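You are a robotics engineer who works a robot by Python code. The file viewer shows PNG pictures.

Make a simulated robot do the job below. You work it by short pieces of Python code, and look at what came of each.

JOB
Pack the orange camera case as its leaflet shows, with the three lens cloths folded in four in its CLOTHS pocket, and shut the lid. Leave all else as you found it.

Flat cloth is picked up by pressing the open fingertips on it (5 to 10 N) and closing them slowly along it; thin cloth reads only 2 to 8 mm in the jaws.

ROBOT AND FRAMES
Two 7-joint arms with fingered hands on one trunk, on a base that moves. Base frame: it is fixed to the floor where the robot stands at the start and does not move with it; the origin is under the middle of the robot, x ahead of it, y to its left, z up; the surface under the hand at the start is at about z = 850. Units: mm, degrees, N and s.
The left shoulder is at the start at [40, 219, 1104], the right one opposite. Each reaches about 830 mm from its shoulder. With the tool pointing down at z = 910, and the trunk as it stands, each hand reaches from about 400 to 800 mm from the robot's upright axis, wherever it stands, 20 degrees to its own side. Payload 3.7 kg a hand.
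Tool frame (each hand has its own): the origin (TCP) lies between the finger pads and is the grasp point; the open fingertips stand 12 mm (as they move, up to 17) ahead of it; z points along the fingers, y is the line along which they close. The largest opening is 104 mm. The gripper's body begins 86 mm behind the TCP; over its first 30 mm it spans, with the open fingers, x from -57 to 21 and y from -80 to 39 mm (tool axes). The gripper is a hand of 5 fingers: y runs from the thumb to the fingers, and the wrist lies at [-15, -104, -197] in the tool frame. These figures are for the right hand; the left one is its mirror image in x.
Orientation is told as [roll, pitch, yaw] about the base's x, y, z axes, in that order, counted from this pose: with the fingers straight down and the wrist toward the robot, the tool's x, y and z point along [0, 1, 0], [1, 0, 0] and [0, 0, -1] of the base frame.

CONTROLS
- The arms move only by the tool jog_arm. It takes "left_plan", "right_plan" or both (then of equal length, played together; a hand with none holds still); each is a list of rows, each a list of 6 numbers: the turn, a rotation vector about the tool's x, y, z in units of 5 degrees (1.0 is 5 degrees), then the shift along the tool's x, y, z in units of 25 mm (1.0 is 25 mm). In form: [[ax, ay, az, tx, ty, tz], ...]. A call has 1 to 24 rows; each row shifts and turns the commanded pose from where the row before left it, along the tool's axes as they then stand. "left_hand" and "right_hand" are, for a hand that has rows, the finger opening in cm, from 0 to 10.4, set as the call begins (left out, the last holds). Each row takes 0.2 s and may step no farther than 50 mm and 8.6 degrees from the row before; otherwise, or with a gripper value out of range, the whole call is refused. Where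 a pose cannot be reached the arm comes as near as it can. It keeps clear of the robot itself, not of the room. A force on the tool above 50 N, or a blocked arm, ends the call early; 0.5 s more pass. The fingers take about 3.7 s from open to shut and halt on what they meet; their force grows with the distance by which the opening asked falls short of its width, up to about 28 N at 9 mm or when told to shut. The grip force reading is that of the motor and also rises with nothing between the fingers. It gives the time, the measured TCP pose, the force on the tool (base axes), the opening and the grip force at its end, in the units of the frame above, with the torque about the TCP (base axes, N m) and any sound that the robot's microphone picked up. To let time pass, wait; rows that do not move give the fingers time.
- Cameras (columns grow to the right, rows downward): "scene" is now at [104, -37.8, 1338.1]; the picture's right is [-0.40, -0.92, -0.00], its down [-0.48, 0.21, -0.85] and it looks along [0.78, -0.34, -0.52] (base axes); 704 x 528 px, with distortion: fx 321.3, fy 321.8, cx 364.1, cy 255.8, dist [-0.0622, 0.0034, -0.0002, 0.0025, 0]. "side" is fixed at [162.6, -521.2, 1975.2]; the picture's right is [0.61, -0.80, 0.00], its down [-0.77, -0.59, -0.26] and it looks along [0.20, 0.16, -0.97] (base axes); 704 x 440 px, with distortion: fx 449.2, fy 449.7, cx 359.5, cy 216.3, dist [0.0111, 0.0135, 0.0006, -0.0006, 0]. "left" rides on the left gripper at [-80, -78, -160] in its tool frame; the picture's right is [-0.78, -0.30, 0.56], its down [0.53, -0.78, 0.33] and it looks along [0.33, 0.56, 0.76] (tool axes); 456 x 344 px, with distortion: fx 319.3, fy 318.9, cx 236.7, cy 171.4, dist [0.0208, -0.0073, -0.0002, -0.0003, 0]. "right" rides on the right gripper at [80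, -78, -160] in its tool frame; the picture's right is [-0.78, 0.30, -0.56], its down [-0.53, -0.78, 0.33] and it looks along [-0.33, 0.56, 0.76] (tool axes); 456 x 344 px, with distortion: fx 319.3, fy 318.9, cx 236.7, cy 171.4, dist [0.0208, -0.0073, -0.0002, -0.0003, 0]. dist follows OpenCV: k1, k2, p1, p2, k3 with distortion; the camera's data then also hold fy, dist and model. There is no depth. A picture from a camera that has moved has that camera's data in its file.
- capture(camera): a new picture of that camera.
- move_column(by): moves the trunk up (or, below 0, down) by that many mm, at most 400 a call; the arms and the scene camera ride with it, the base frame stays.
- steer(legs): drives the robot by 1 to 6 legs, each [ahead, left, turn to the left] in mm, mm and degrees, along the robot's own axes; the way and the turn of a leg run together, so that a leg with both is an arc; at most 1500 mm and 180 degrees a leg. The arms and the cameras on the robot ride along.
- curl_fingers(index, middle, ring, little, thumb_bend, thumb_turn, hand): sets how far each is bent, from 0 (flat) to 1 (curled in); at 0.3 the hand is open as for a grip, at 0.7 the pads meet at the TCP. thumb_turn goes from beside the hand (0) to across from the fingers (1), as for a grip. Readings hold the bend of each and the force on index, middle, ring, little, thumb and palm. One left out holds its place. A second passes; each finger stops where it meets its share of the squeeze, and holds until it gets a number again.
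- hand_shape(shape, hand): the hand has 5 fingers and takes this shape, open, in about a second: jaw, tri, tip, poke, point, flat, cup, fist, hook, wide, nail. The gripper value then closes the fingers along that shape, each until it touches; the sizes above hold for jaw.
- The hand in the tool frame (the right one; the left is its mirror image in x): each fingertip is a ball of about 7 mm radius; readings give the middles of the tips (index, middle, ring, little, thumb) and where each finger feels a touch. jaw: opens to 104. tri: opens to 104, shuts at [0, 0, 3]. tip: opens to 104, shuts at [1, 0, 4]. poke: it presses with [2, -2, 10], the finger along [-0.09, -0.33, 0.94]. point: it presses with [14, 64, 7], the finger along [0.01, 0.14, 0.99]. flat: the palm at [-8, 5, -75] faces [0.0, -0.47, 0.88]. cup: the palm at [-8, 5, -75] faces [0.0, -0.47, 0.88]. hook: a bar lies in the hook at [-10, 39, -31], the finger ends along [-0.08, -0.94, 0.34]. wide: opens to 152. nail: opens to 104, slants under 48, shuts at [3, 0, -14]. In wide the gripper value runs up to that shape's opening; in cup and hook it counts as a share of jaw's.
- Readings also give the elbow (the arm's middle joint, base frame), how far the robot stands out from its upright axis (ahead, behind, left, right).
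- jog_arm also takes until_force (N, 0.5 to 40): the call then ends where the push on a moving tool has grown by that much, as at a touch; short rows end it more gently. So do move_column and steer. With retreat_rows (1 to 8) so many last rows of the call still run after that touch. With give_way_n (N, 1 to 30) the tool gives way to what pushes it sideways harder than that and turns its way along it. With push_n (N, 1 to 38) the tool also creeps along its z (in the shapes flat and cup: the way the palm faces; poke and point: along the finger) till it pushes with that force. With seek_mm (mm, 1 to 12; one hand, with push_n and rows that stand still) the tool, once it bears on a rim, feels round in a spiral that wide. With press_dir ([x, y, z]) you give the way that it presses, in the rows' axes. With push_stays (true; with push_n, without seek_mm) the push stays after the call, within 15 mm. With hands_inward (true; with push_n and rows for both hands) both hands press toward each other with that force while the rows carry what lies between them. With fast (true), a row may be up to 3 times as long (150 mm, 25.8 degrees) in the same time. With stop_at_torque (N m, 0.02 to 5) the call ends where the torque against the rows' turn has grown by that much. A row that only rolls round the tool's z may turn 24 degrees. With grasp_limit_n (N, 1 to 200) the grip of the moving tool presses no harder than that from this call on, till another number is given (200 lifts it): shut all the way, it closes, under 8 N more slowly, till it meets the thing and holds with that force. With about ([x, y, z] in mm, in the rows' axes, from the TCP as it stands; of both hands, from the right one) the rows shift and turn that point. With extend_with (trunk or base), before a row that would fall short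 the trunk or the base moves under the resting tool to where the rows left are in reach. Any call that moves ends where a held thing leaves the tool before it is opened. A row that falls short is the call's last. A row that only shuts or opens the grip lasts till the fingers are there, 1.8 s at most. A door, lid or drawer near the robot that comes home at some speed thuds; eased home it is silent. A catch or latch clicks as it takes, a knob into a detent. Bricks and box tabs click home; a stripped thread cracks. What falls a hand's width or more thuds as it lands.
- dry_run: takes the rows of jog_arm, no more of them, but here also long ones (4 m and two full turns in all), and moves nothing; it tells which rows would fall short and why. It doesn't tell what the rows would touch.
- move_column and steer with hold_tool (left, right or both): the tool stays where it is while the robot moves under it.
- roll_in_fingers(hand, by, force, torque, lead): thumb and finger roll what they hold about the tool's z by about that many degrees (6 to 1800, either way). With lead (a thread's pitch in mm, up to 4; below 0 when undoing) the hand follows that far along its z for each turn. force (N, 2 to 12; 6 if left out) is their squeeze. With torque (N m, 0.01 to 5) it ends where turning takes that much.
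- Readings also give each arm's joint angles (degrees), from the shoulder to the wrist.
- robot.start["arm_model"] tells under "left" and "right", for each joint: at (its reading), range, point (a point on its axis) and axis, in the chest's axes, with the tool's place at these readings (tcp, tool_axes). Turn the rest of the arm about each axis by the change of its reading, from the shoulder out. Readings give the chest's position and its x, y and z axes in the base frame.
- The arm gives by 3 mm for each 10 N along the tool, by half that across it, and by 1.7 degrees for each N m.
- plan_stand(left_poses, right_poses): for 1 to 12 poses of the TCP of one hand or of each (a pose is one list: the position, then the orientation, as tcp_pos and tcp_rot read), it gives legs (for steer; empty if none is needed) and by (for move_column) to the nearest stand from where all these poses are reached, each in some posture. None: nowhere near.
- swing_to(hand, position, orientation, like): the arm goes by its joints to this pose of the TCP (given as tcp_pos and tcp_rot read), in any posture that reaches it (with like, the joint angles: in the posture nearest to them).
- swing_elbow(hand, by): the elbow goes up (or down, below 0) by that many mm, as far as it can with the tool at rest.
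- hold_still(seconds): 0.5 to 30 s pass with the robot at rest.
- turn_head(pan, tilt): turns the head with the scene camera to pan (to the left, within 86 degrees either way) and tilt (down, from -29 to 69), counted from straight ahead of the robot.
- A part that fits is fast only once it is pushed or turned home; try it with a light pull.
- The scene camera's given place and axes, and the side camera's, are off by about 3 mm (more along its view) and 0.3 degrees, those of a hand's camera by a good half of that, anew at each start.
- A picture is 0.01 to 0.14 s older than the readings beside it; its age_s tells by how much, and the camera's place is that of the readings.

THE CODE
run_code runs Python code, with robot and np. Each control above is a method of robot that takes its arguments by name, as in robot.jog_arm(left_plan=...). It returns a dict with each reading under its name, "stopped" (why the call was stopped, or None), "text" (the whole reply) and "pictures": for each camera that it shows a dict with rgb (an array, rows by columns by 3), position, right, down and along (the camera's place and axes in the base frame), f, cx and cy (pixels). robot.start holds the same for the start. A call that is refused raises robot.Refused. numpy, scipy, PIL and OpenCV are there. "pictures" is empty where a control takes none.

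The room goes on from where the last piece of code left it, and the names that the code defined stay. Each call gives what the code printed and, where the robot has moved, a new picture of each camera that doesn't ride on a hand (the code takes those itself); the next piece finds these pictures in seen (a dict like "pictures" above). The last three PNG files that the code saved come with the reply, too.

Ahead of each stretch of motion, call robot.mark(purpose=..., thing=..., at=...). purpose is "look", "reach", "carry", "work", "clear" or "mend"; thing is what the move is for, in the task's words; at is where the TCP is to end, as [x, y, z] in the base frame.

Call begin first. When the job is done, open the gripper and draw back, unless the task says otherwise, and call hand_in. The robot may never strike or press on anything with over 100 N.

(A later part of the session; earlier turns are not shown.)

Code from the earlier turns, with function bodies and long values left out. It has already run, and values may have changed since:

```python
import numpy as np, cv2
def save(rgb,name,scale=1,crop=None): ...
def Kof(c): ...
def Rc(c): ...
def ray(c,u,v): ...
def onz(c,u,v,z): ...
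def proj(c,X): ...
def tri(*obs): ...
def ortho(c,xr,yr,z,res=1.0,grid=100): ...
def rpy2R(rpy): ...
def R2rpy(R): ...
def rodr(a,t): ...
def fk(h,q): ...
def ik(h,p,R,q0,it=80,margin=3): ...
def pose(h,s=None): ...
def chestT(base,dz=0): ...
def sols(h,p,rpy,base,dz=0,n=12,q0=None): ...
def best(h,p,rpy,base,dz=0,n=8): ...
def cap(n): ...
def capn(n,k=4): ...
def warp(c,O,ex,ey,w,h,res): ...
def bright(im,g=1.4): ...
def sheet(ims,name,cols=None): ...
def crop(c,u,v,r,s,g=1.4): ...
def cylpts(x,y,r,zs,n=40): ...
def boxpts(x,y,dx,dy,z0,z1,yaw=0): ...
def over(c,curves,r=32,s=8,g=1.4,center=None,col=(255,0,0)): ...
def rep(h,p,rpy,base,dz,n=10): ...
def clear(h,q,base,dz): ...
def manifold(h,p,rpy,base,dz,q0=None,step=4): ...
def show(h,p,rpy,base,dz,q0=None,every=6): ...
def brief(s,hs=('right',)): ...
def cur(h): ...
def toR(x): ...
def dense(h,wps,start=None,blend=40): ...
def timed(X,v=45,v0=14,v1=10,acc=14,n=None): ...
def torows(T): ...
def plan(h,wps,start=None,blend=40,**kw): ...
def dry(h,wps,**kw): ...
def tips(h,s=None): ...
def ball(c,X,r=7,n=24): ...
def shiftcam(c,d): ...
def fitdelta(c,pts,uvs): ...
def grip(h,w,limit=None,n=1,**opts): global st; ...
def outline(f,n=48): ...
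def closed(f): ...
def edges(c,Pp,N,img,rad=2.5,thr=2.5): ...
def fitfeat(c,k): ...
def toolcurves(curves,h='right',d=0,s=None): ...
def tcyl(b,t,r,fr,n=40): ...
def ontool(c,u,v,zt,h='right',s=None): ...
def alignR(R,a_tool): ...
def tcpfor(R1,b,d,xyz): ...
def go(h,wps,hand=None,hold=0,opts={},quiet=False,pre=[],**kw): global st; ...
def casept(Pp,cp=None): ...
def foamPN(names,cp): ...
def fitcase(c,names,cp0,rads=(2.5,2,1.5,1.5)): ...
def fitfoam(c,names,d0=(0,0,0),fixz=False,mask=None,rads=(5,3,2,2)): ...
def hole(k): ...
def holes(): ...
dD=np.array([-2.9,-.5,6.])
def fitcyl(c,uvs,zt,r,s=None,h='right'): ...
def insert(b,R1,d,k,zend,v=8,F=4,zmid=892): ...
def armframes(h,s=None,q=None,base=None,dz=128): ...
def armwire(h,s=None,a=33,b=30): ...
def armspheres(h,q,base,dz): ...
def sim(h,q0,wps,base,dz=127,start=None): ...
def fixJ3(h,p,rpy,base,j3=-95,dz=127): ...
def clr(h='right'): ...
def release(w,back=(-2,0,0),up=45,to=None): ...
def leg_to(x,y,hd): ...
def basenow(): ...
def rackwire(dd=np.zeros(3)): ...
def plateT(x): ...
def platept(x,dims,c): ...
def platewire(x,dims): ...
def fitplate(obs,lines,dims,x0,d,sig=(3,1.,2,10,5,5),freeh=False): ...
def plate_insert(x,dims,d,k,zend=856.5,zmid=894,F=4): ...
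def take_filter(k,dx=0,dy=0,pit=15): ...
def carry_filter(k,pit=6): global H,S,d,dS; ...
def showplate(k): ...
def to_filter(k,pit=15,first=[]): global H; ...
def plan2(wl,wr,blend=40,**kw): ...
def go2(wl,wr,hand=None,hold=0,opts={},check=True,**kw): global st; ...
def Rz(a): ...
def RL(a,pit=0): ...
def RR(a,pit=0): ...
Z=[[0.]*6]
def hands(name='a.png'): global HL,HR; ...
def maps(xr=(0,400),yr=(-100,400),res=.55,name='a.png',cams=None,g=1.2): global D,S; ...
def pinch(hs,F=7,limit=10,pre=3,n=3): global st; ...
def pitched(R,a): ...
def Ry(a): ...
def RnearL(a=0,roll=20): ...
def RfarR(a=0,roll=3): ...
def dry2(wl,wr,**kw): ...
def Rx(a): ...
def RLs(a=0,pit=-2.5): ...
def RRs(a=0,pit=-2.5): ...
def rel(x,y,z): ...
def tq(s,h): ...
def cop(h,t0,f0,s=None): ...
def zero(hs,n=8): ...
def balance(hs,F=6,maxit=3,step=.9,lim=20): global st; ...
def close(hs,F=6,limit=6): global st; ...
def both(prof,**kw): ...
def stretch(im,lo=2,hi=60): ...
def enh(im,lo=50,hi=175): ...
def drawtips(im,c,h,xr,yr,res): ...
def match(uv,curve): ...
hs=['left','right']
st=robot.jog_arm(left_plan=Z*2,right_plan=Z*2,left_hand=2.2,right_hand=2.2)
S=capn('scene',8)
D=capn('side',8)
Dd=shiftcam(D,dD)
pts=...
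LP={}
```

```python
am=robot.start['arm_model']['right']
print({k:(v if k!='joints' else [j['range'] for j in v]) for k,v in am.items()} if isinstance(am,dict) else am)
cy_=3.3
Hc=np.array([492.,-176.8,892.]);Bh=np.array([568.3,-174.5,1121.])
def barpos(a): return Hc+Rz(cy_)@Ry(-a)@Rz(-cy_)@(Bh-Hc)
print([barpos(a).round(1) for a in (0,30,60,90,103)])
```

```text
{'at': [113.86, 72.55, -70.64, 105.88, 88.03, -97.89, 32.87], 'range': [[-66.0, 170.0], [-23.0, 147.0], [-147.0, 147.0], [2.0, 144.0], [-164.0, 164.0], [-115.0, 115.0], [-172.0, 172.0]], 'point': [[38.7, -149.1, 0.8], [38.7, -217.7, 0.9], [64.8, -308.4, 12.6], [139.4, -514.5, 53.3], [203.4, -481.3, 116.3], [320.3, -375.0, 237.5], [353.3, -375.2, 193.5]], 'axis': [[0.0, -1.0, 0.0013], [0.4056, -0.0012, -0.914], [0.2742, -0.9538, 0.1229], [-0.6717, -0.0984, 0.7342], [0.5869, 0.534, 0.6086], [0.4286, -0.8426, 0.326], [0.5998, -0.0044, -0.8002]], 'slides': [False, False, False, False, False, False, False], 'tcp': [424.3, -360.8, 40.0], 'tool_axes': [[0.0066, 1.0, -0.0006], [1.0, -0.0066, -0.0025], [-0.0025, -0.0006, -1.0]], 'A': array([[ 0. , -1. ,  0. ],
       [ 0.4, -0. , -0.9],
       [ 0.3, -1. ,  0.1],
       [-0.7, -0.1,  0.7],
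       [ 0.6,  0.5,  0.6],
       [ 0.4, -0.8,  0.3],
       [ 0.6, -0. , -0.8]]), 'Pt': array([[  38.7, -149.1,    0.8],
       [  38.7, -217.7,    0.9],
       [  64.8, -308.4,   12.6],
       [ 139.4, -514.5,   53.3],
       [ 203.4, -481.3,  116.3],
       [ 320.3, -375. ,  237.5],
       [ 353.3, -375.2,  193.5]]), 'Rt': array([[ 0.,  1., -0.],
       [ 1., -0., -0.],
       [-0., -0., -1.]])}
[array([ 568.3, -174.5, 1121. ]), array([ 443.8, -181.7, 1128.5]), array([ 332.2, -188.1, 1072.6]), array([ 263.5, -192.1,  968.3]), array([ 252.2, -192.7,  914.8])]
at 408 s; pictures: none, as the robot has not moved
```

```python
def Rlid(pitch,yaw=0,roll=0): return Rz(cy_)@Ry(-pitch)@Rz(yaw)@Rx(roll)@rpy2R((0,0,0))
print(R2rpy(Rlid(20)),Rlid(20)[:,2])
def trace(h,q0,wps,base,dz=127):
    cp,cR=chestT(base,dz);q=np.array(q0,float);out=[]
    for w in wps:
        p,R,_,_=armframes(h,q=q,base=base,dz=dz);mc=np.array([999,999.]);me=0
        for p,R in plan(h,[w],start=(p,R),v=15,v0=15,v1=15):
            q,e=ik(h,cR.T@(p-cp),cR.T@R,q,it=15,margin=1);mc=np.minimum(mc,clear(h,q,base,dz));me=max(me,e)
        pts=armframes(h,q=q,base=base,dz=dz)[2]
        out.append((q.round(),mc.round(),round(me,1),pts[3].round(),pts[5].round()))
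    return out
for base in [(-131,-5,13.8),(-170,-5,0),(-200,30,-8),(-220,0,0)]:
    print(base)
    wps=[((420,-170,1090),Rlid(10,45)),((545,-176,1175),Rlid(18))]+[(barpos(a),Rlid(18+a*.37)) for a in (0,25,50,75,103)]
    for o in trace('right',st['right_joint angles'],wps,base): print('  ',*o)
```

```text
[ -0.  -20.    3.3] [ 0.3  0.  -0.9]
(-131, -5, 13.8)
   [ 63.  71. -50. 112.  79. -63.   2.] [73. 53.] 0.3 [ 138. -467. 1190.] [ 328. -260. 1273.]
   [ 76.  53. -51.  96.  44. -79.  43.] [109.  59.] 0.2 [ 214. -395. 1194.] [ 386. -200. 1330.]
   [ 70.  52. -53.  92.  40. -71.  44.] [101.  17.] 0.3 [ 213. -391. 1173.] [ 409. -199. 1276.]
   [ 61.  67. -50. 124.  32. -74.  62.] [101.  17.] 0.0 [ 151. -455. 1177.] [ 283. -206. 1259.]
   [ 46.  80. -53. 143.  12. -71.  82.] [133.  92.] 21.8 [  91. -494. 1193.] [ 190. -218. 1199.]
   [ 10.  77. -67. 143. -57. -81. 109.] [178. 145.] 41.2 [  56. -498. 1147.] [  89. -227. 1039.]
   [  0.  65. -75. 128. -79. -89. 115.] [176. 217.] 0.0 [  32. -477. 1080.] [  32. -220.  938.]
(-170, -5, 0)
   [ 74.  43. -58.  90.  77. -66. -10.] [52. 84.] 0.0 [ 108. -426. 1174.] [ 328. -260. 1273.]
   [ 85.  27. -60.  69.  45. -67.  34.] [155.  59.] 0.2 [ 161. -350. 1216.] [ 386. -200. 1330.]
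   [ 81.  24. -61.  63.  42. -60.  34.] [163.  17.] 0.3 [ 164. -338. 1194.] [ 409. -199. 1276.]
   [ 72.  42. -60. 102.  30. -68.  53.] [155.  17.] 0.0 [ 108. -422. 1164.] [ 283. -206. 1259.]
   [ 57.  55. -60. 129.  10. -71.  69.] [166.  92.] 0.0 [  42. -471. 1133.] [ 166. -213. 1194.]
   [ 35.  61. -67. 139. -28. -69.  87.] [196. 168.] 0.0 [ -27. -492. 1097.] [  78. -218. 1088.]
   [ 17.  56. -76. 121. -71. -70. 111.] [185. 233.] 0.0 [ -68. -474. 1047.] [  32. -220.  938.]
(-200, 30, -8)
   [ 78.  29. -60.  69.  82. -66. -25.] [76. 84.] 0.3 [  70. -367. 1185.] [ 328. -260. 1273.]
   [ 91.  11. -64.  41.  54. -55.  19.] [192.  59.] 0.3 [ 115. -277. 1247.] [ 386. -200. 1330.]
   [ 88.   5. -64.  28.  55. -46.  13.] [240.  17.] 0.1 [ 123. -244. 1231.] [ 409. -199. 1276.]
   [ 78.  32. -66.  86.  36. -56.  46.] [208.  17.] 0.1 [  60. -380. 1181.] [ 283. -206. 1259.]
   [ 63.  47. -64. 116.  14. -59.  64.] [212.  92.] 0.0 [ -14. -437. 1136.] [ 166. -213. 1194.]
   [ 40.  55. -65. 128. -21. -55.  82.] [212. 168.] 0.0 [ -93. -456. 1087.] [  78. -218. 1088.]
   [ 18.  51. -66. 113. -69. -52. 112.] [185. 233.] 0.0 [-148. -433. 1031.] [  32. -220.  938.]
(-220, 0, 0)
   [ 77.  36. -59.  74.  79. -65. -19.] [75. 84.] 0.0 [  82. -391. 1183.] [ 328. -260. 1273.]
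   [ 90.  19. -63.  48.  49. -58.  25.] [181.  59.] 0.3 [ 126. -302. 1239.] [ 386. -200. 1330.]
   [ 86.  14. -63.  37.  49. -50.  21.] [217.  17.] 0.0 [ 132. -278. 1221.] [ 409. -199. 1276.]
   [ 76.  38. -64.  89.  33. -60.  49.] [191.  17.] 0.1 [  76. -398. 1177.] [ 283. -206. 1259.]
   [ 61.  52. -63. 118.  12. -64.  68.] [196.  92.] 0.0 [  10. -455. 1140.] [ 166. -213. 1194.]
   [ 40.  58. -66. 130. -23. -63.  86.] [212. 168.] 0.0 [ -56. -478. 1098.] [  78. -218. 1088.]
   [ 21.  53. -72. 115. -66. -63. 112.] [185. 233.] 0.0 [ -99. -461. 1044.] [  32. -220.  938.]
at 408 s; pictures: none, as the robot has not moved
```

```python
robot.mark(purpose='clear',thing='grey lens cloth',at=[318,40,1030])
wl=[((335,-70,985),RnearL(4,16)),((318,40,1030),RnearL(14,12))]
wr=[((415,-135,1020),Rlid(1,84)),((412,-140,1110),Rlid(8,55))]
go2(wl,wr,v=35,blend=30)
print(clr())
hands('g3_h.png')
maps((250,520),(-200,40),0.35,'g3_0.png')
```

```text
t 410.4 stopped: None base [-136.4, -5.0, 13.8] chest [-130.1, -3.8, 1229.4]
  left [317.8, 39.7, 1029.6] [12.1, -0.2, -75.8] F [-0.2, -0.4, 0.2] open 20.4 grip 0.0 
    q [81.8, 22.0, -80.6, 101.2, 80.8, -58.8, -15.0] el [118.0, 389.0, 1190.0] ff [0.1, 0.0, 0.1, 0.0, 0.1, 0.0]
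  right [412.4, -140.6, 1110.7] [-6.4, -4.4, 58.5] F [-0.2, 0.1, 0.4] open 22.4 grip 0.1 
    q [70.5, 65.3, -51.5, 108.2, 86.2, -70.2, -6.6] el [164.0, -445.0, 1192.1] ff [0.0, 0.0, 0.0, 0.0, 0.0, 0.0]
   ["left joints allow a turn about the tool's z of: [160.0, -170.0]", "right joints allow a turn about the tool's z of: [170.0, -160.0]"]
   err [array([-0.2, -0.3, -0.4]), array([ 0.4, -0.6,  0.7])] 8 rows
[129. 101.]
at 410 s; pictures: scene, side, g3_h.png, g3_0.png
```

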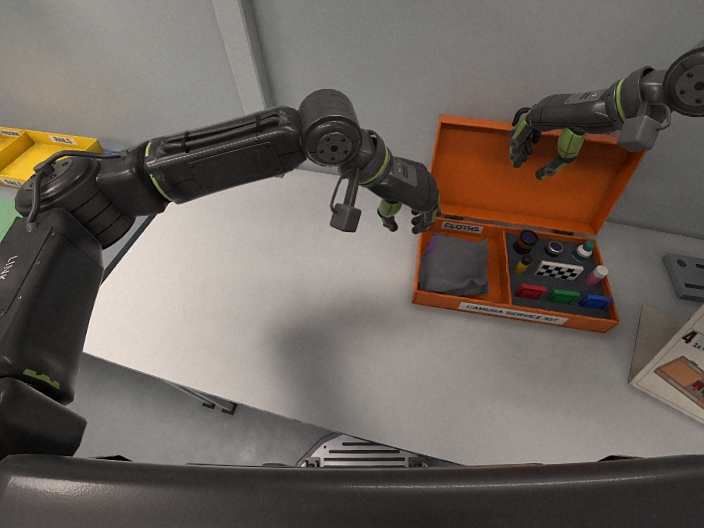

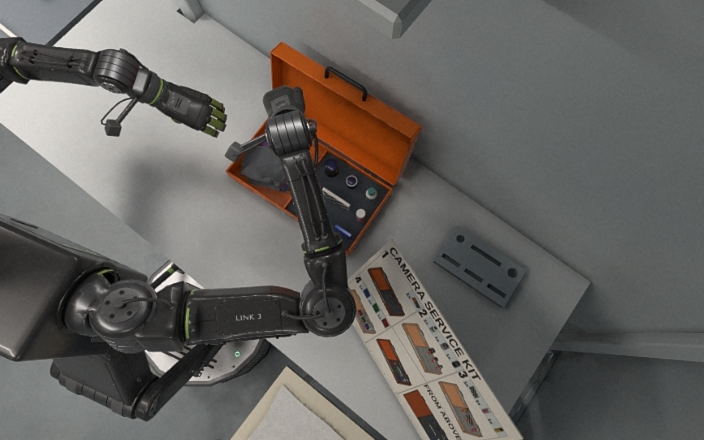

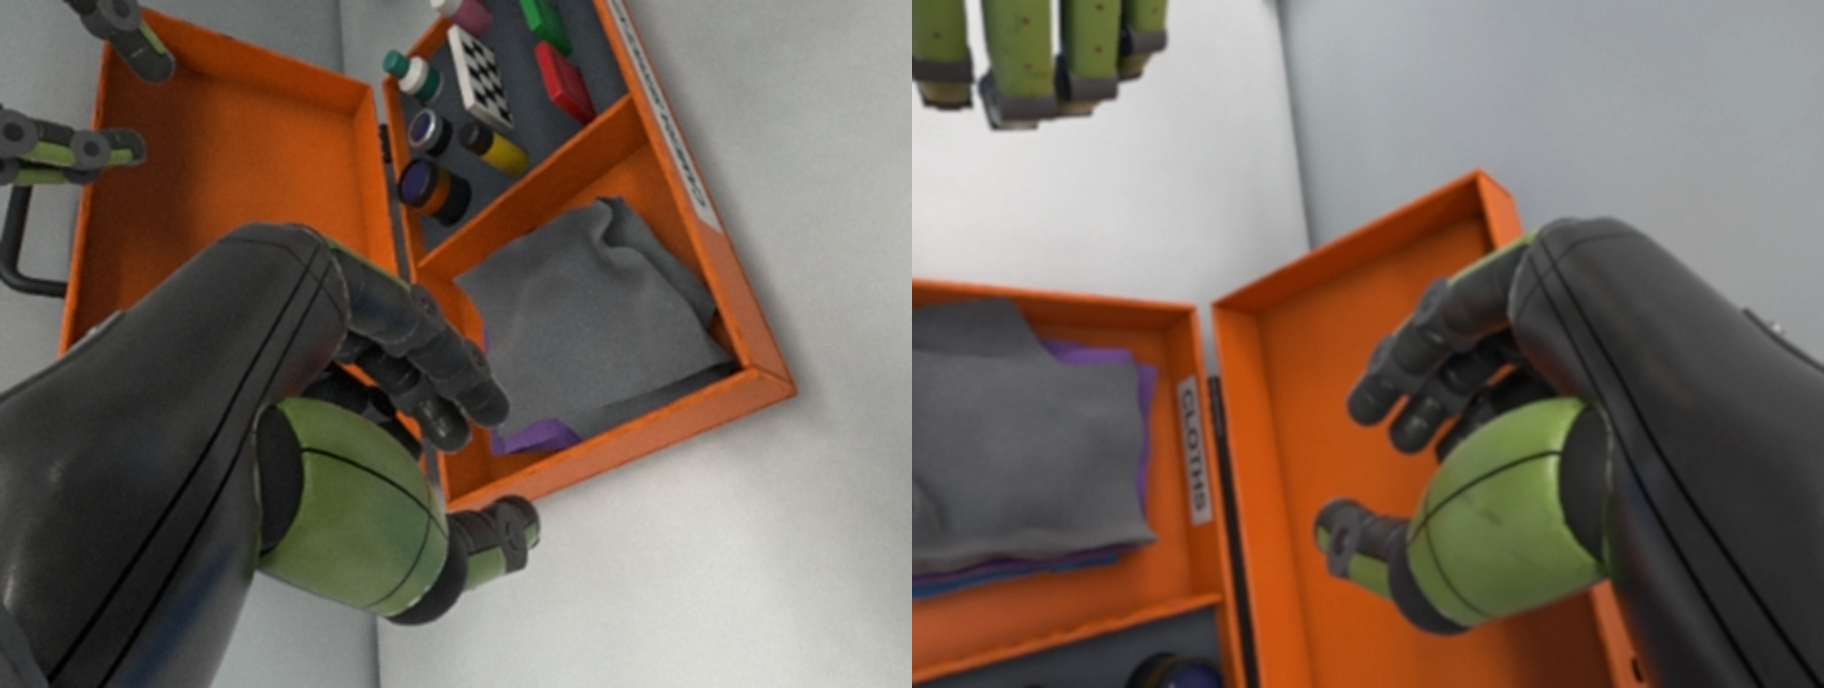

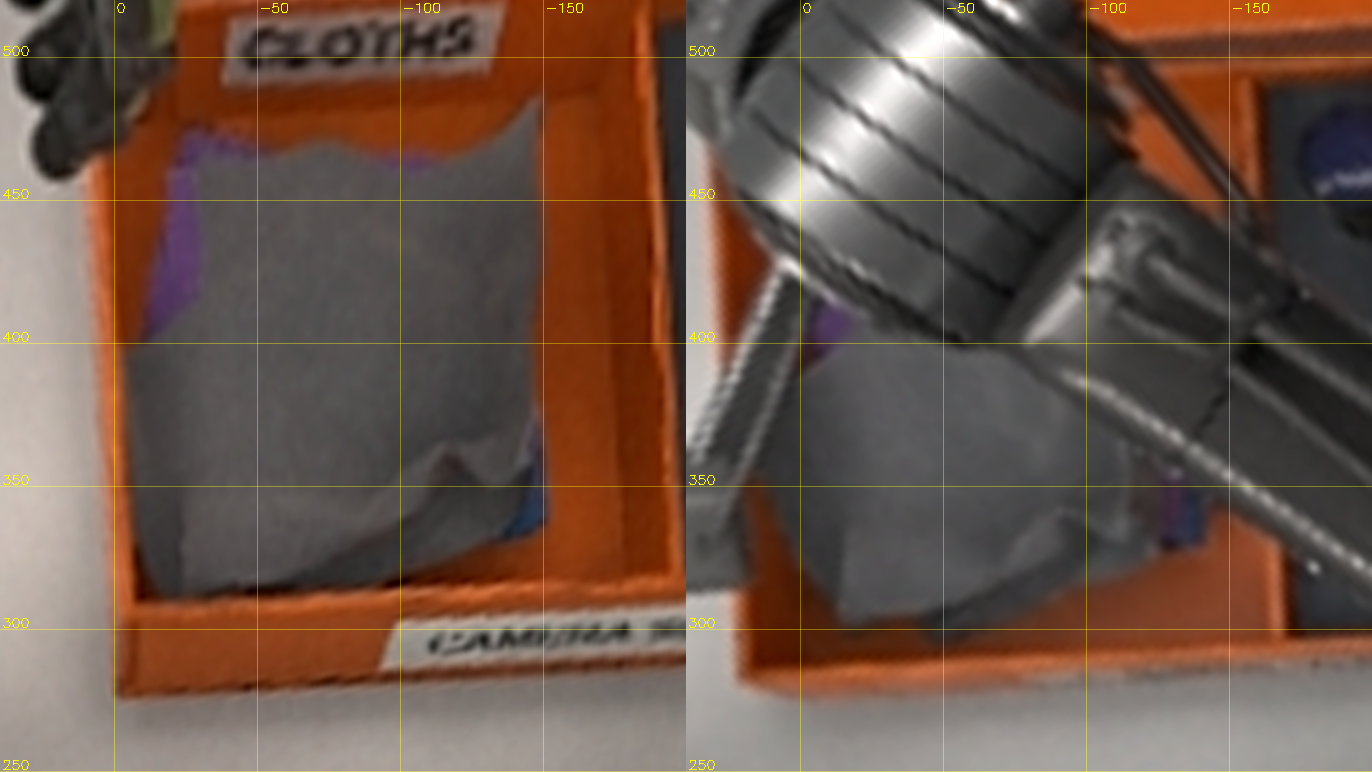

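```python
HL=capn('left',10);HR=capn('right',10);S=capn('scene',10);D=capn('side',10);Dd=shiftcam(D,dD)
def cropE(c,u,v,r,s,lo=30,hi=150):
    c2=dict(c);c2['rgb']=enh(c['rgb'],lo,hi);return crop(c2,u,v,r,s,1.0)
sheet([cropE(HL,305,165,85,6,35,135),cropE(HR,75,215,85,6,45,150)],'g3_1.png')
sheet([cropE(S,455,265,45,10,35,115),cropE(D,268,165,45,10,35,125)],'g3_2.png')
```

```text
at 410 s; pictures: g3_2.png
```

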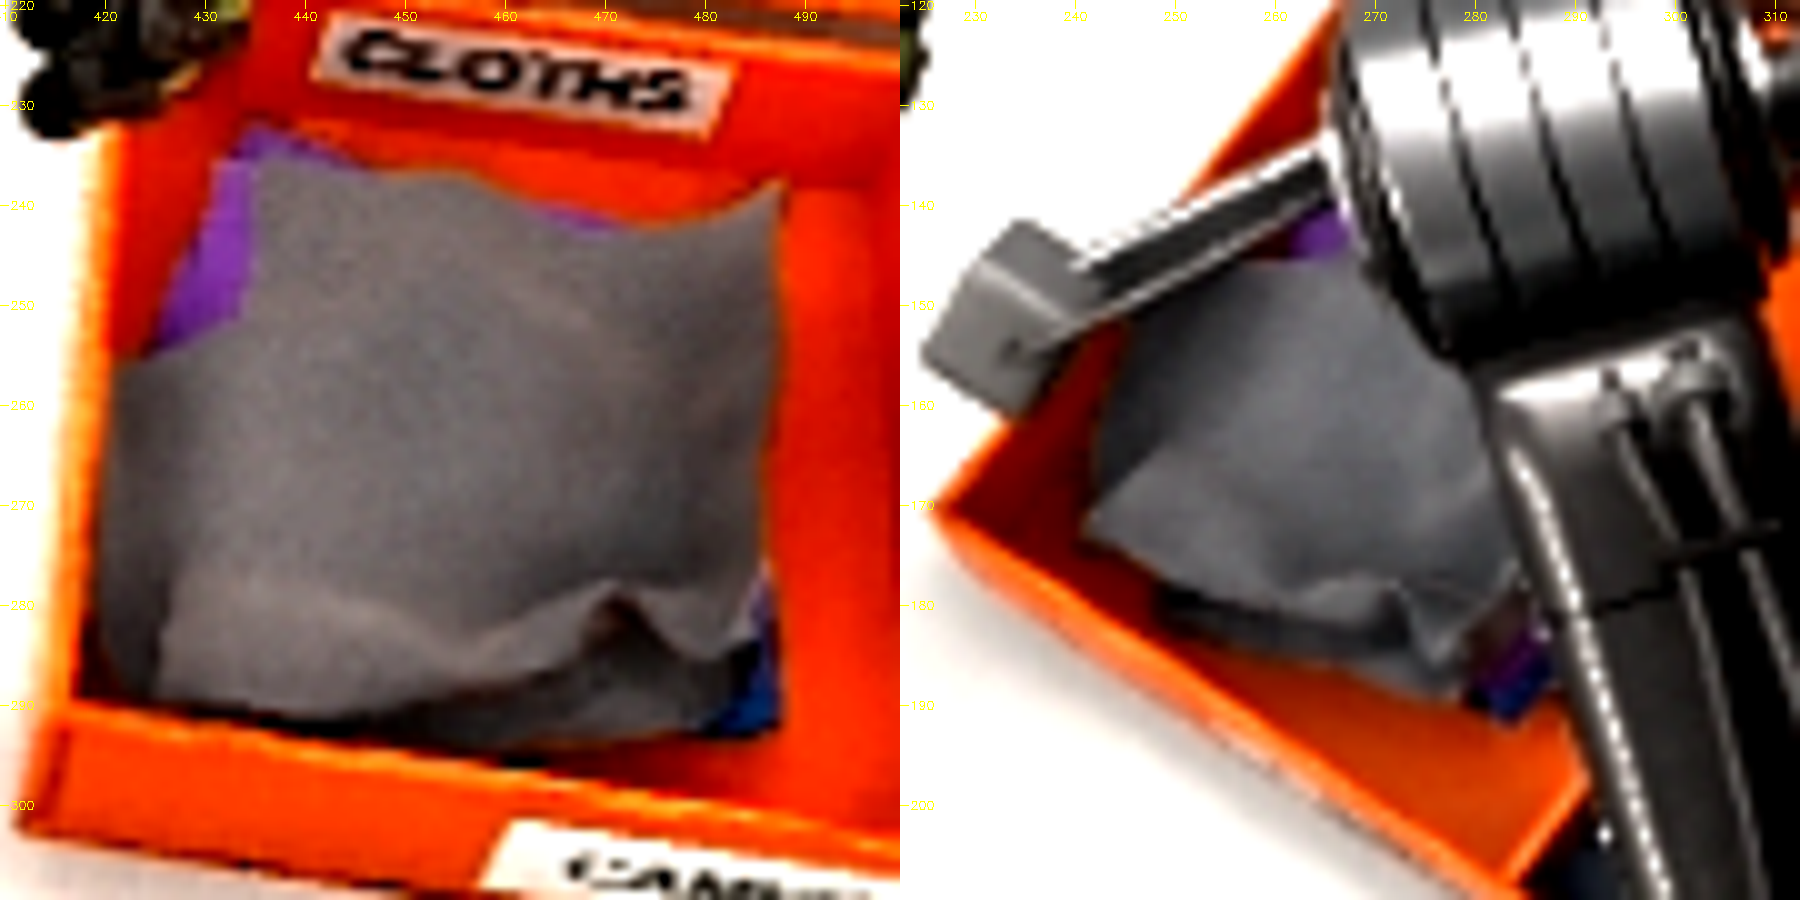

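View /workdir/runs/start0/g3_1.png

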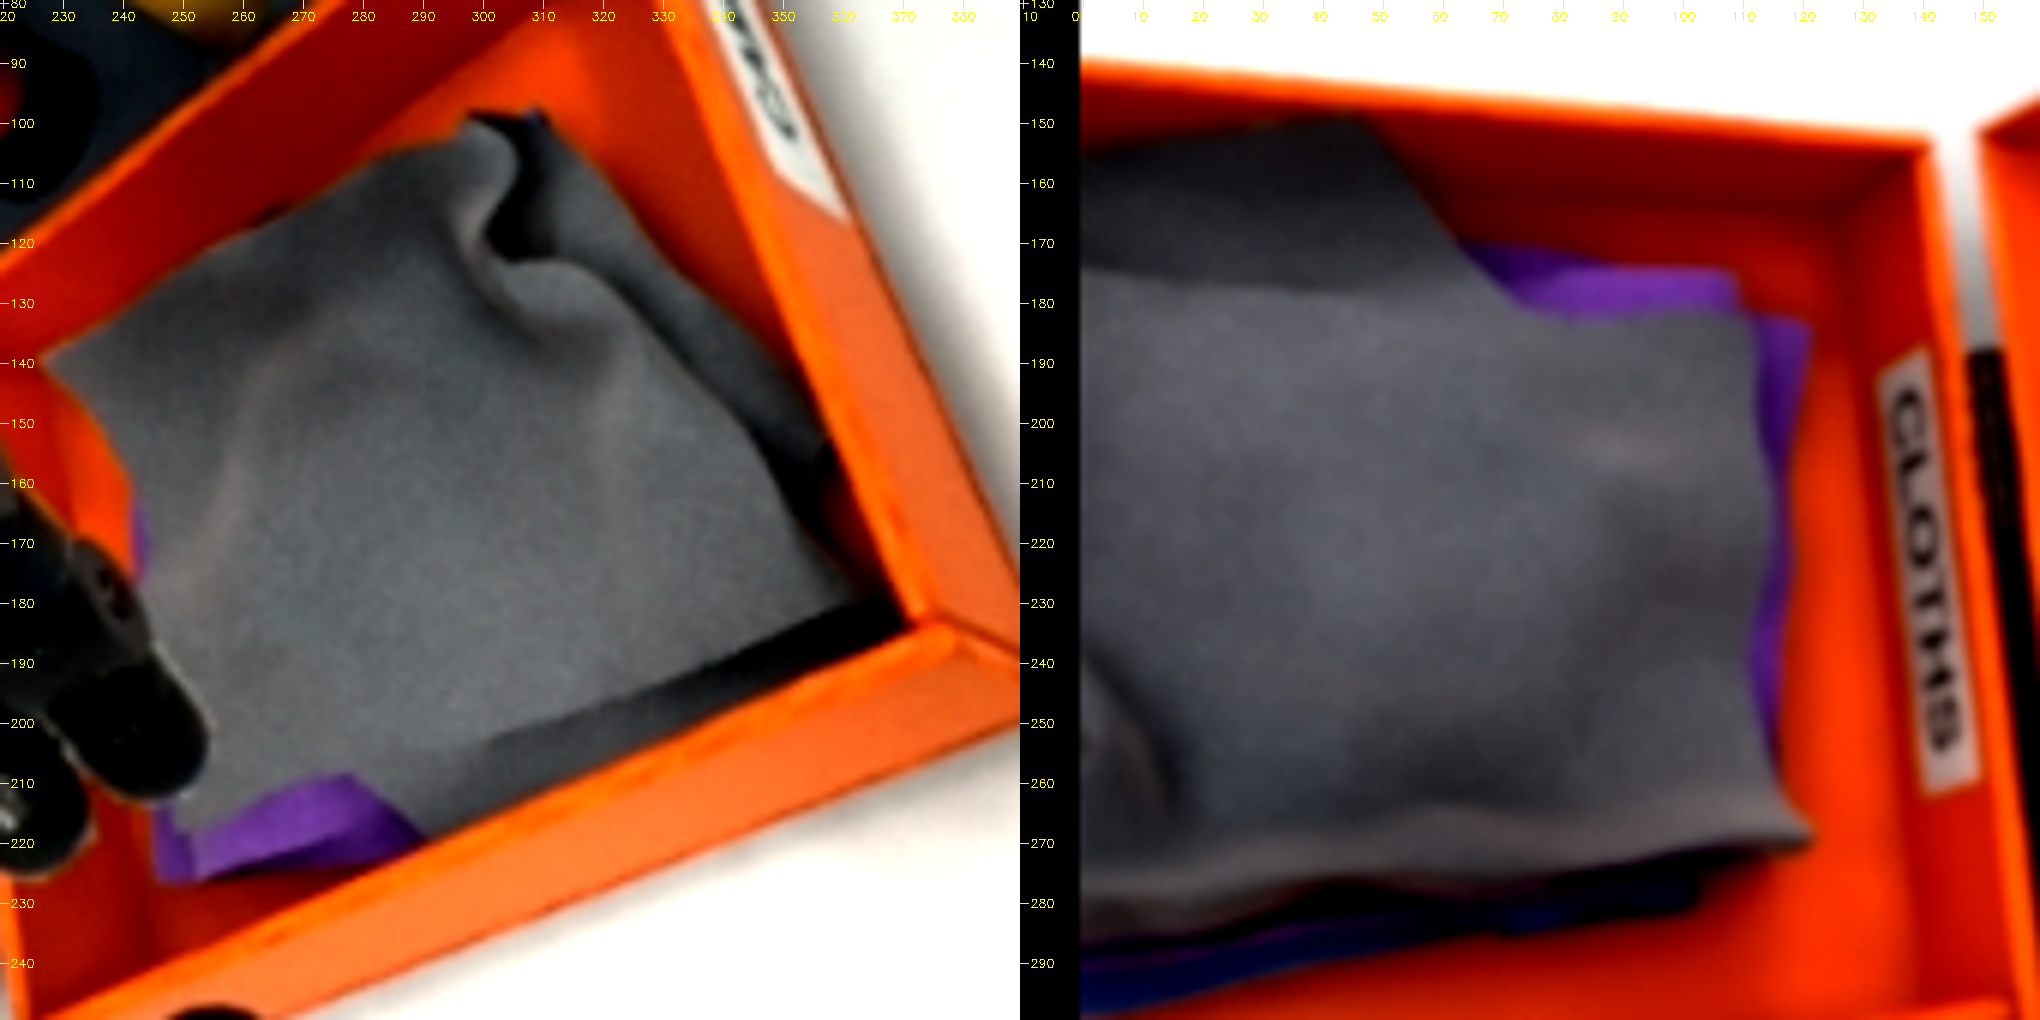

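```python
P={'outer nearL':[(HL,361,179.5),(S,425,289),(Dd,241,171.5)],
'outer farL':[(HL,251,218),(HR,111,183),(S,435.5,235.5)],
'inner on wall':[(HR,46,149),(S,421,255.5)],
'inner/outer cross':[(HR,76,181),(S,433.5,251.5),(HL,278,208.5)],
'crease far':[(HL,226,139),(HR,121,269),(S,487.7,237.5)],
'crease near':[(HL,299,99),(S,484.5,282),(Dd,277,186)],
'purple farL1':[(HL,246,226),(HR,121,183),(S,435,231.5)],
'purple farL2':[(HL,252,226),(HR,108,174.5),(S,431,235.5)],
}
for k,o in P.items():
    X,e=tri(*o);print(k,X.round(1),e)
print('bottom nearL',onz(Dd,248,180.5,860).round(1))
import glob,os
print([os.path.basename(f) for f in sorted(glob.glob('/workdir/runs/start0/*.png'),key=os.path.getmtime)][-90:])
```

```text
outer nearL [301.7 -22.1 869.5] [2.3, 1.1, 1.2]
outer farL [445.2 -28.6 868.9] [2.6, 4.6, 2.1]
inner on wall [365.   -3.7 891.3] [2.3, 2.3]
inner/outer cross [404.2 -28.7 864.5] [3.2, 0.4, 2.8]
crease far [ 442.3 -136.8  897.1] [4.1, 6.5, 2.5]
crease near [ 328.4 -130.7  894.3] [2.2, 2.4, 2.9]
purple farL1 [462.3 -25.1 861.5] [3.4, 5.1, 2.3]
purple farL2 [441.7 -17.9 871.2] [4.2, 5.3, 1.1]
bottom nearL [296.3 -48.8 860. ]
['c.png', 'e.png', 'd.png', 'a.png', 'b.png', 'g2_0.png', 'g2_h.png', 'g2_1.png', 'g2_h2.png', 'g2_2.png', 'g2_h3.png', 'g2_3.png', 'g2_h4.png', 'g2_h5.png', 'g2_h6.png', 'g2_4.png', 'g2_h7.png', 'g2_h8.png', 'g2_5.png', 'g2_h9.png', 'g2_6.png', 'g2_h10.png', 'g2_h11.png', 'g2_h12.png', 'g2_7.png', 'g2_h13.png', 'g2_8.png', 'g2_h14.png', 'g2_9.png', 'lid1.png', 'lid2.png', 'lid3.png', 'lid4.png', 'lid5.png', 'g3_h.png', 'g3_0.png', 'g3_1.png', 'g3_2.png']
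at 410 s; pictures: none, as the robot has not moved
```

```python
import time
robot.mark(purpose='mend',thing='grey lens cloth (inner layer slipped)',at=[423,-131,888])
RM=Rz(2)@RfarR(0,3)
print(R2rpy(RM))
w=[((418,-133,1010),Rz(-6)@RM),((422,-131,925),RM)]
dry('right',w+[((422,-131,888),RM)])
go('right',w,hand=2.6,v=32,v1=6)
print(tips('right'))
HL=capn('left',6);HR=capn('right',6);S=capn('scene',6)
sheet([cropE(HL,255,130,70,6,25,135),cropE(HR,180,230,90,5,30,150)],'g4_0.png')
```

```text
[ 3.  0. 92.]
9 rows: every row is in reach
right fingertips at the last pose, as now bent (base frame): [[415.0, -113.0, 884.0], [432.0, -112.0, 883.0], [449.0, -111.0, 886.0], [464.0, -108.0, 897.0], [423.0, -149.0, 884.0]]
t 413.0 stopped: None base [-136.4, -5.0, 13.8] chest [-129.6, -3.7, 1229.8]
  right [421.9, -130.5, 924.5] [3.2, -0.2, 91.9] F [0.3, -0.2, 0.3] open 26.8 grip 0.0 
    q [56.9, 49.8, -56.7, 77.1, 101.8, -74.5, -60.3] el [195.8, -386.1, 1121.1] ff [0.0, 0.0, 0.0, 0.0, 0.0, 0.0]
   ["right joints allow a turn about the tool's z of: [210.0, -110.0]"]
   err [-0.1  0.5 -0.5] 9 rows
[[ 414.5 -110.5  920.4]
 [ 431.4 -109.5  920. ]
 [ 448.2 -108.7  923. ]
 [ 463.8 -106.9  934.3]
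 [ 422.5 -151.2  921.1]]
at 413 s; pictures: scene, side, g4_0.png
```

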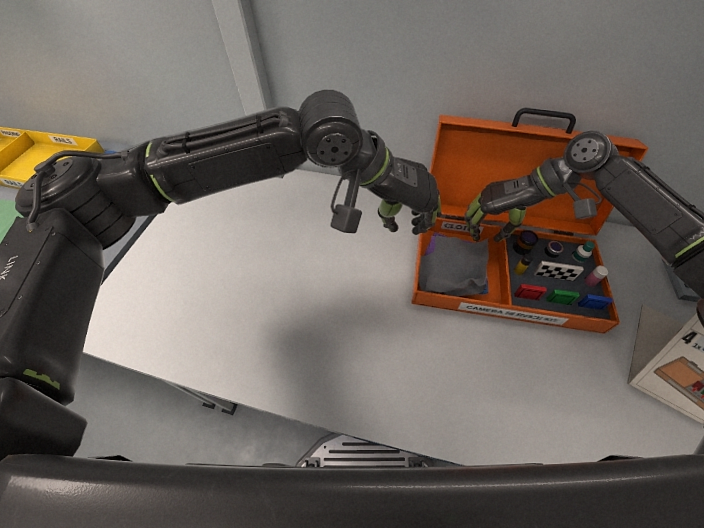

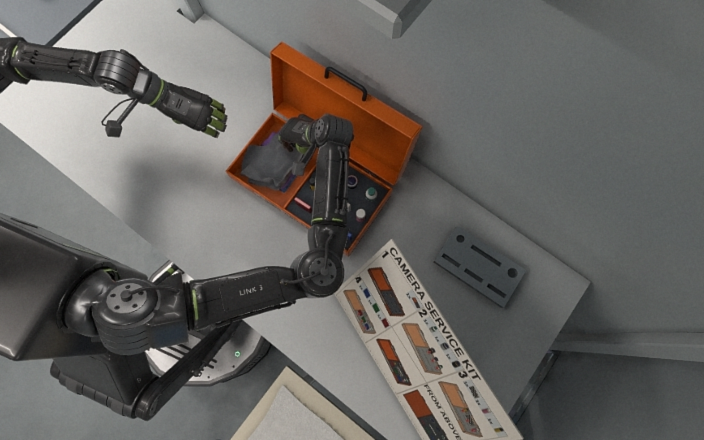

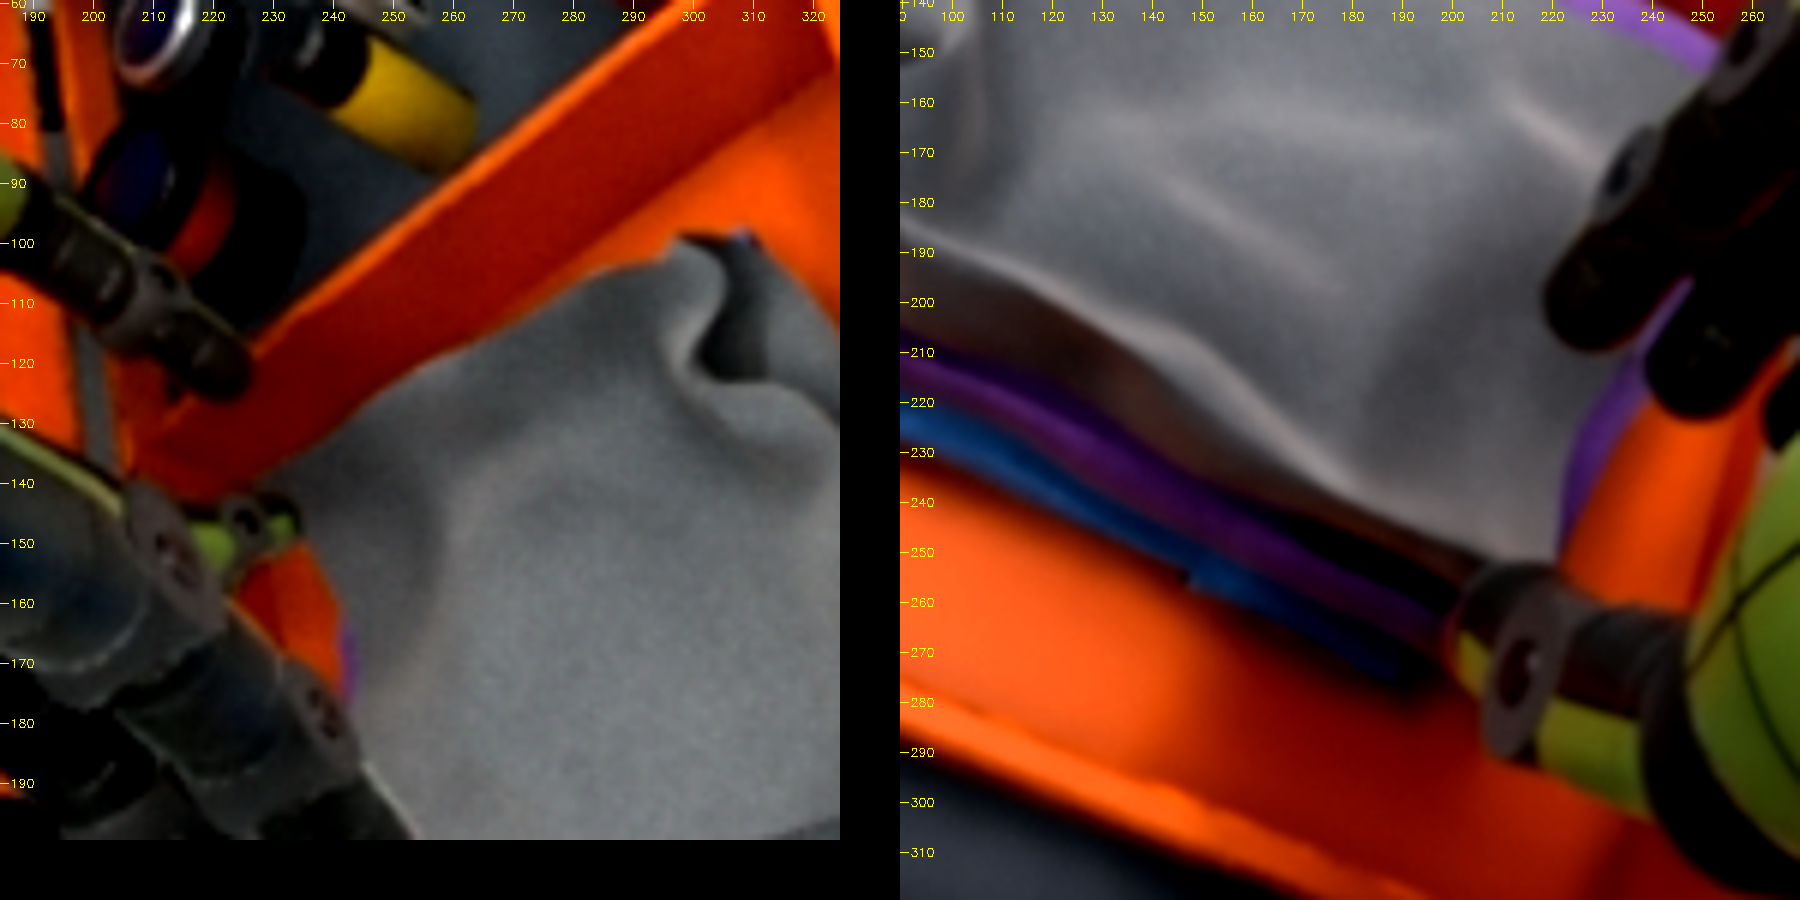

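```python
def epi(c1,uv1,c2,curve):
    o,d=ray(c1,*uv1);best=None
    for a,b in zip(curve[:-1],curve[1:]):
        for t in np.linspace(0,1,15):
            uv=np.array(a)*(1-t)+np.array(b)*t;X,e=tri((c1,*uv1),(c2,*uv))
            if best is None or e[0]<best[1]: best=(X.round(1),e[0])
    return best
cl=[(226,139),(240,131.5),(255,120),(270,112),(283,104),(297,100)]
for uv in [(210,253),(190,245),(175,237),(150,222),(120,200),(95,187)]: print(uv,epi(HR,uv,HL,cl))
print('thumb tip in HL', proj(HL,tips('right')[4]), 'index',proj(HL,tips('right')[0]))
print('thumb tip in HR', proj(HR,tips('right')[4]), 'index',proj(HR,tips('right')[0]))
for uv in [(195,266),(170,249),(140,230)]: print('purple',[onz(HR,*uv,z).round(1) for z in (865,872)])
```

```text
(210, 253) (array([ 426.8, -137.2,  893.2]), 0.3)
(190, 245) (array([ 412.1, -138.9,  892. ]), 0.2)
(175, 237) (array([ 400.3, -139.5,  892.4]), 0.0)
(150, 222) (array([ 381.9, -138.7,  892. ]), 0.4)
(120, 200) (array([ 358.7, -136.6,  892.7]), 0.2)
(95, 187) (array([ 342.5, -135.7,  888.9]), 0.0)
thumb tip in HL [[223.7 115.2]] index [[232.3 139.8]]
thumb tip in HR [[217.3 263.2]] index [[229.2 199.2]]
purple [array([ 430.1, -140.9,  865. ]), array([ 427.6, -143.1,  872. ])]
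purple [array([ 407.5, -138.9,  865. ]), array([ 405.8, -141.2,  872. ])]
purple [array([ 382.2, -137.4,  865. ]), array([ 381.3, -139.7,  872. ])]
at 413 s; pictures: none, as the robot has not moved
```

```python
go('right',[((419,-131,888),RM)],v=12,v1=5,quiet=True)
st=robot.jog_arm(right_plan=Z*3,right_hand=0,grasp_limit_n=6)
if st['right_grasp_force']<3: st=robot.hold_still(seconds=.8)
brief(st);print(st['right_fingertips'])
HL=capn('left',6);HR=capn('right',6)
sheet([cropE(HL,255,130,70,6,25,135),cropE(HR,180,230,90,5,30,150)],'g4_1.png')
```

```text
t 416.6 stopped: None base [-136.4, -5.0, 13.8] chest [-129.6, -3.9, 1230.4]
  right [420.3, -130.9, 888.0] [2.8, 0.1, 91.9] F [-0.1, -0.1, 0.8] open 0.0 grip 6.2 
    q [54.4, 49.0, -58.8, 75.1, 101.5, -70.4, -63.6] el [193.1, -383.1, 1111.0] ff [0.1, 0.0, 0.0, 0.1, 0.1, 0.1]
   ["right joints allow a turn about the tool's z of: [220.0, -110.0]"]
[[6.2, 6.1, 5.3], [-11.3, 2.1, 4.6], [-28.2, 0.7, 0.1], [-42.8, 2.9, -12.0], [0.4, -6.9, 3.9]]
at 417 s; pictures: scene, side, g4_1.png
```

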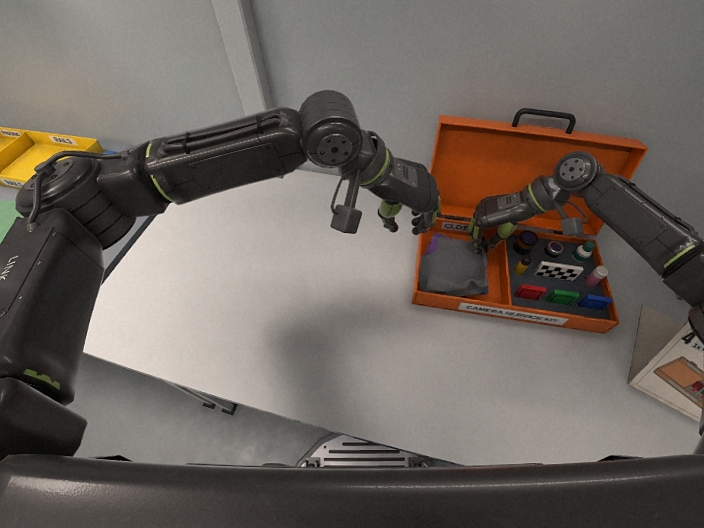

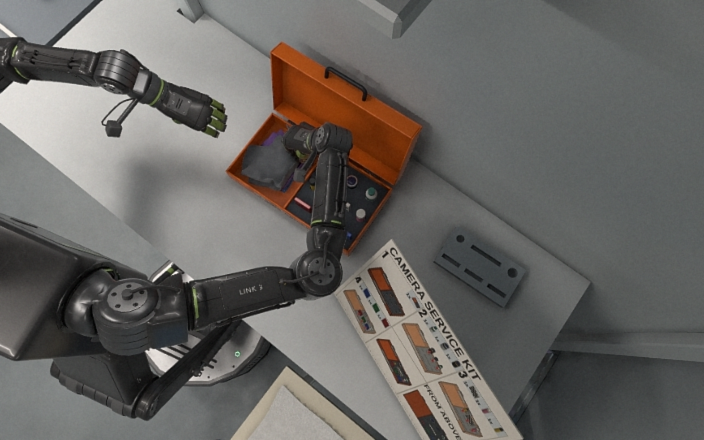

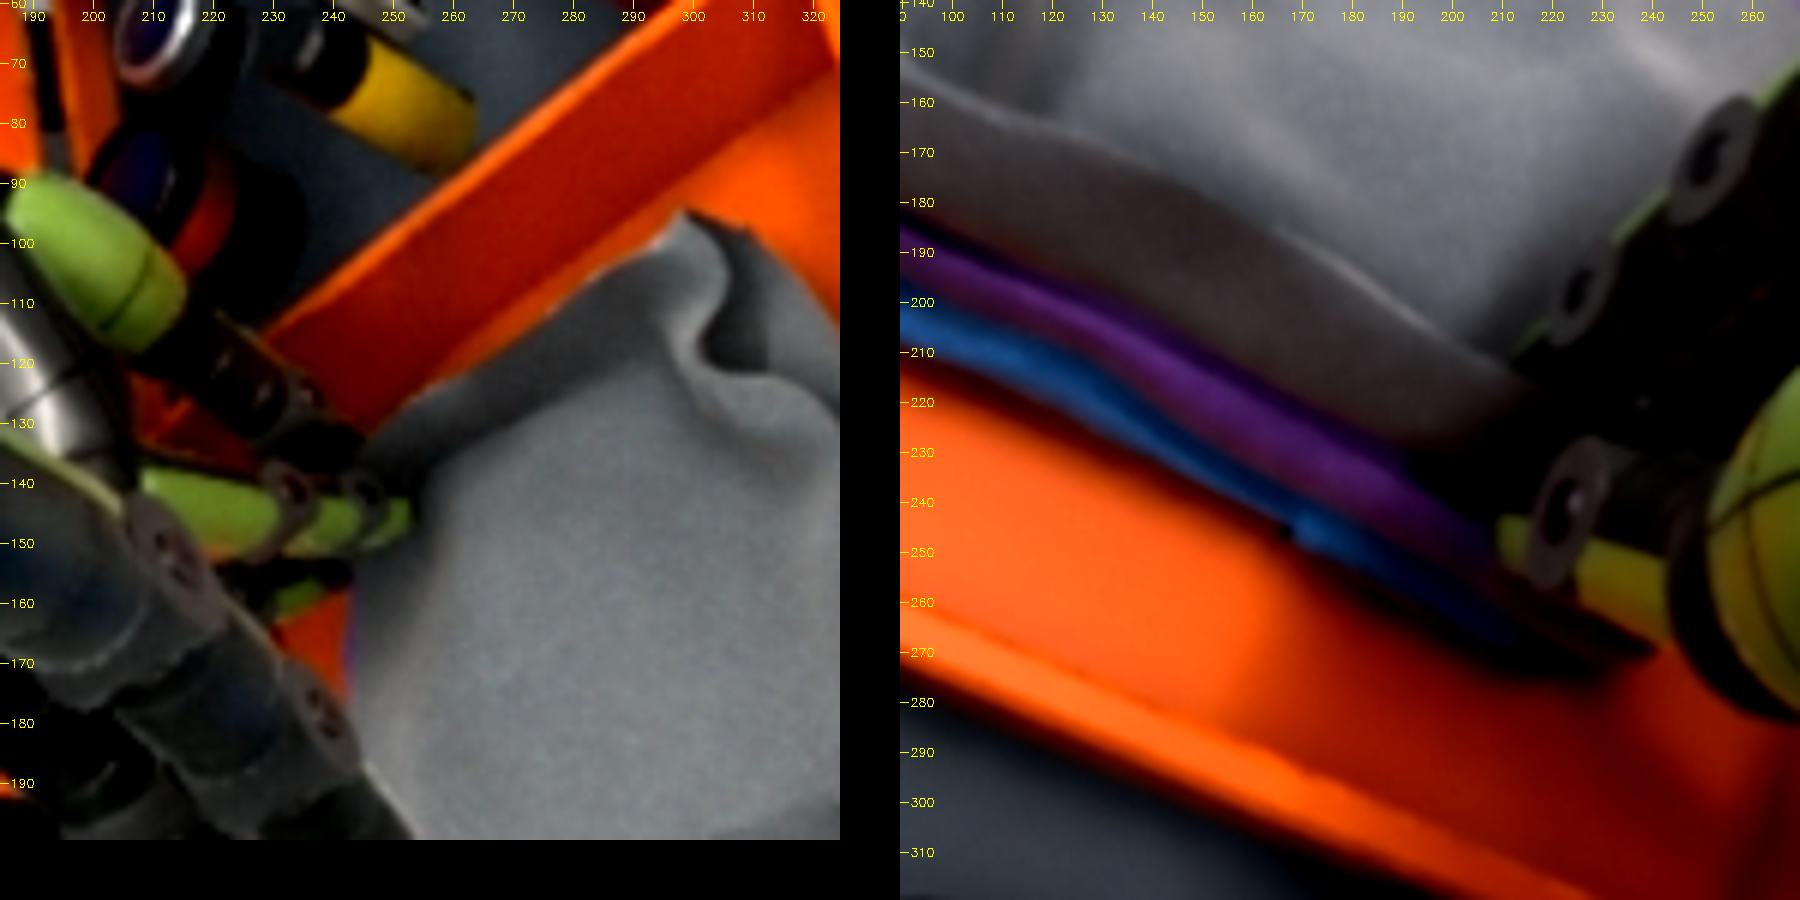

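```python
robot.mark(purpose='mend',thing='grey lens cloth (take out to refold)',at=[395,-95,1000])
wl=[((335,110,1030),rpy2R((-12,0,-55))),((350,190,1030),rpy2R((-28,0,-38)))]
wr=[((416,-124,925),RM),((396,-96,1000),Rz(-6)@RM)]
go2(wl,wr,v=24,v0=6,acc=6,blend=20)
print(st['right_fingertips'])
hands('g4_2.png')
```

```text
t 420.9 stopped: None base [-136.4, -5.0, 13.8] chest [-129.7, -2.7, 1230.3]
  left [350.6, 190.5, 1030.1] [-28.1, 0.3, -38.1] F [-0.1, -0.4, 0.3] open 20.4 grip 0.0 
    q [74.5, 36.4, -70.5, 79.8, 108.3, -65.6, -7.2] el [62.1, 448.9, 1166.1] ff [0.0, 0.0, 0.0, 0.0, 0.0, 0.0]
  right [395.5, -95.7, 999.7] [3.0, 0.0, 86.5] F [0.4, 0.2, 0.0] open 0.0 grip 6.3 
    q [62.3, 52.8, -55.8, 91.7, 99.5, -74.5, -40.3] el [198.0, -396.0, 1145.1] ff [0.0, 0.0, 0.1, 0.1, 0.0, 0.0]
   ["left joints allow a turn about the tool's z of: [70.0, -150.0]", "right joints allow a turn about the tool's z of: [200.0, -130.0]"]
   err [array([0.6, 0.5, 0.1]), array([-0.5,  0.3, -0.3])] 16 rows
[[6.2, 6.1, 5.3], [-11.3, 2.1, 4.6], [-28.2, 0.7, 0.1], [-42.8, 2.9, -12.0], [0.8, -7.3, 4.0]]
at 421 s; pictures: scene, side, g4_2.png
```

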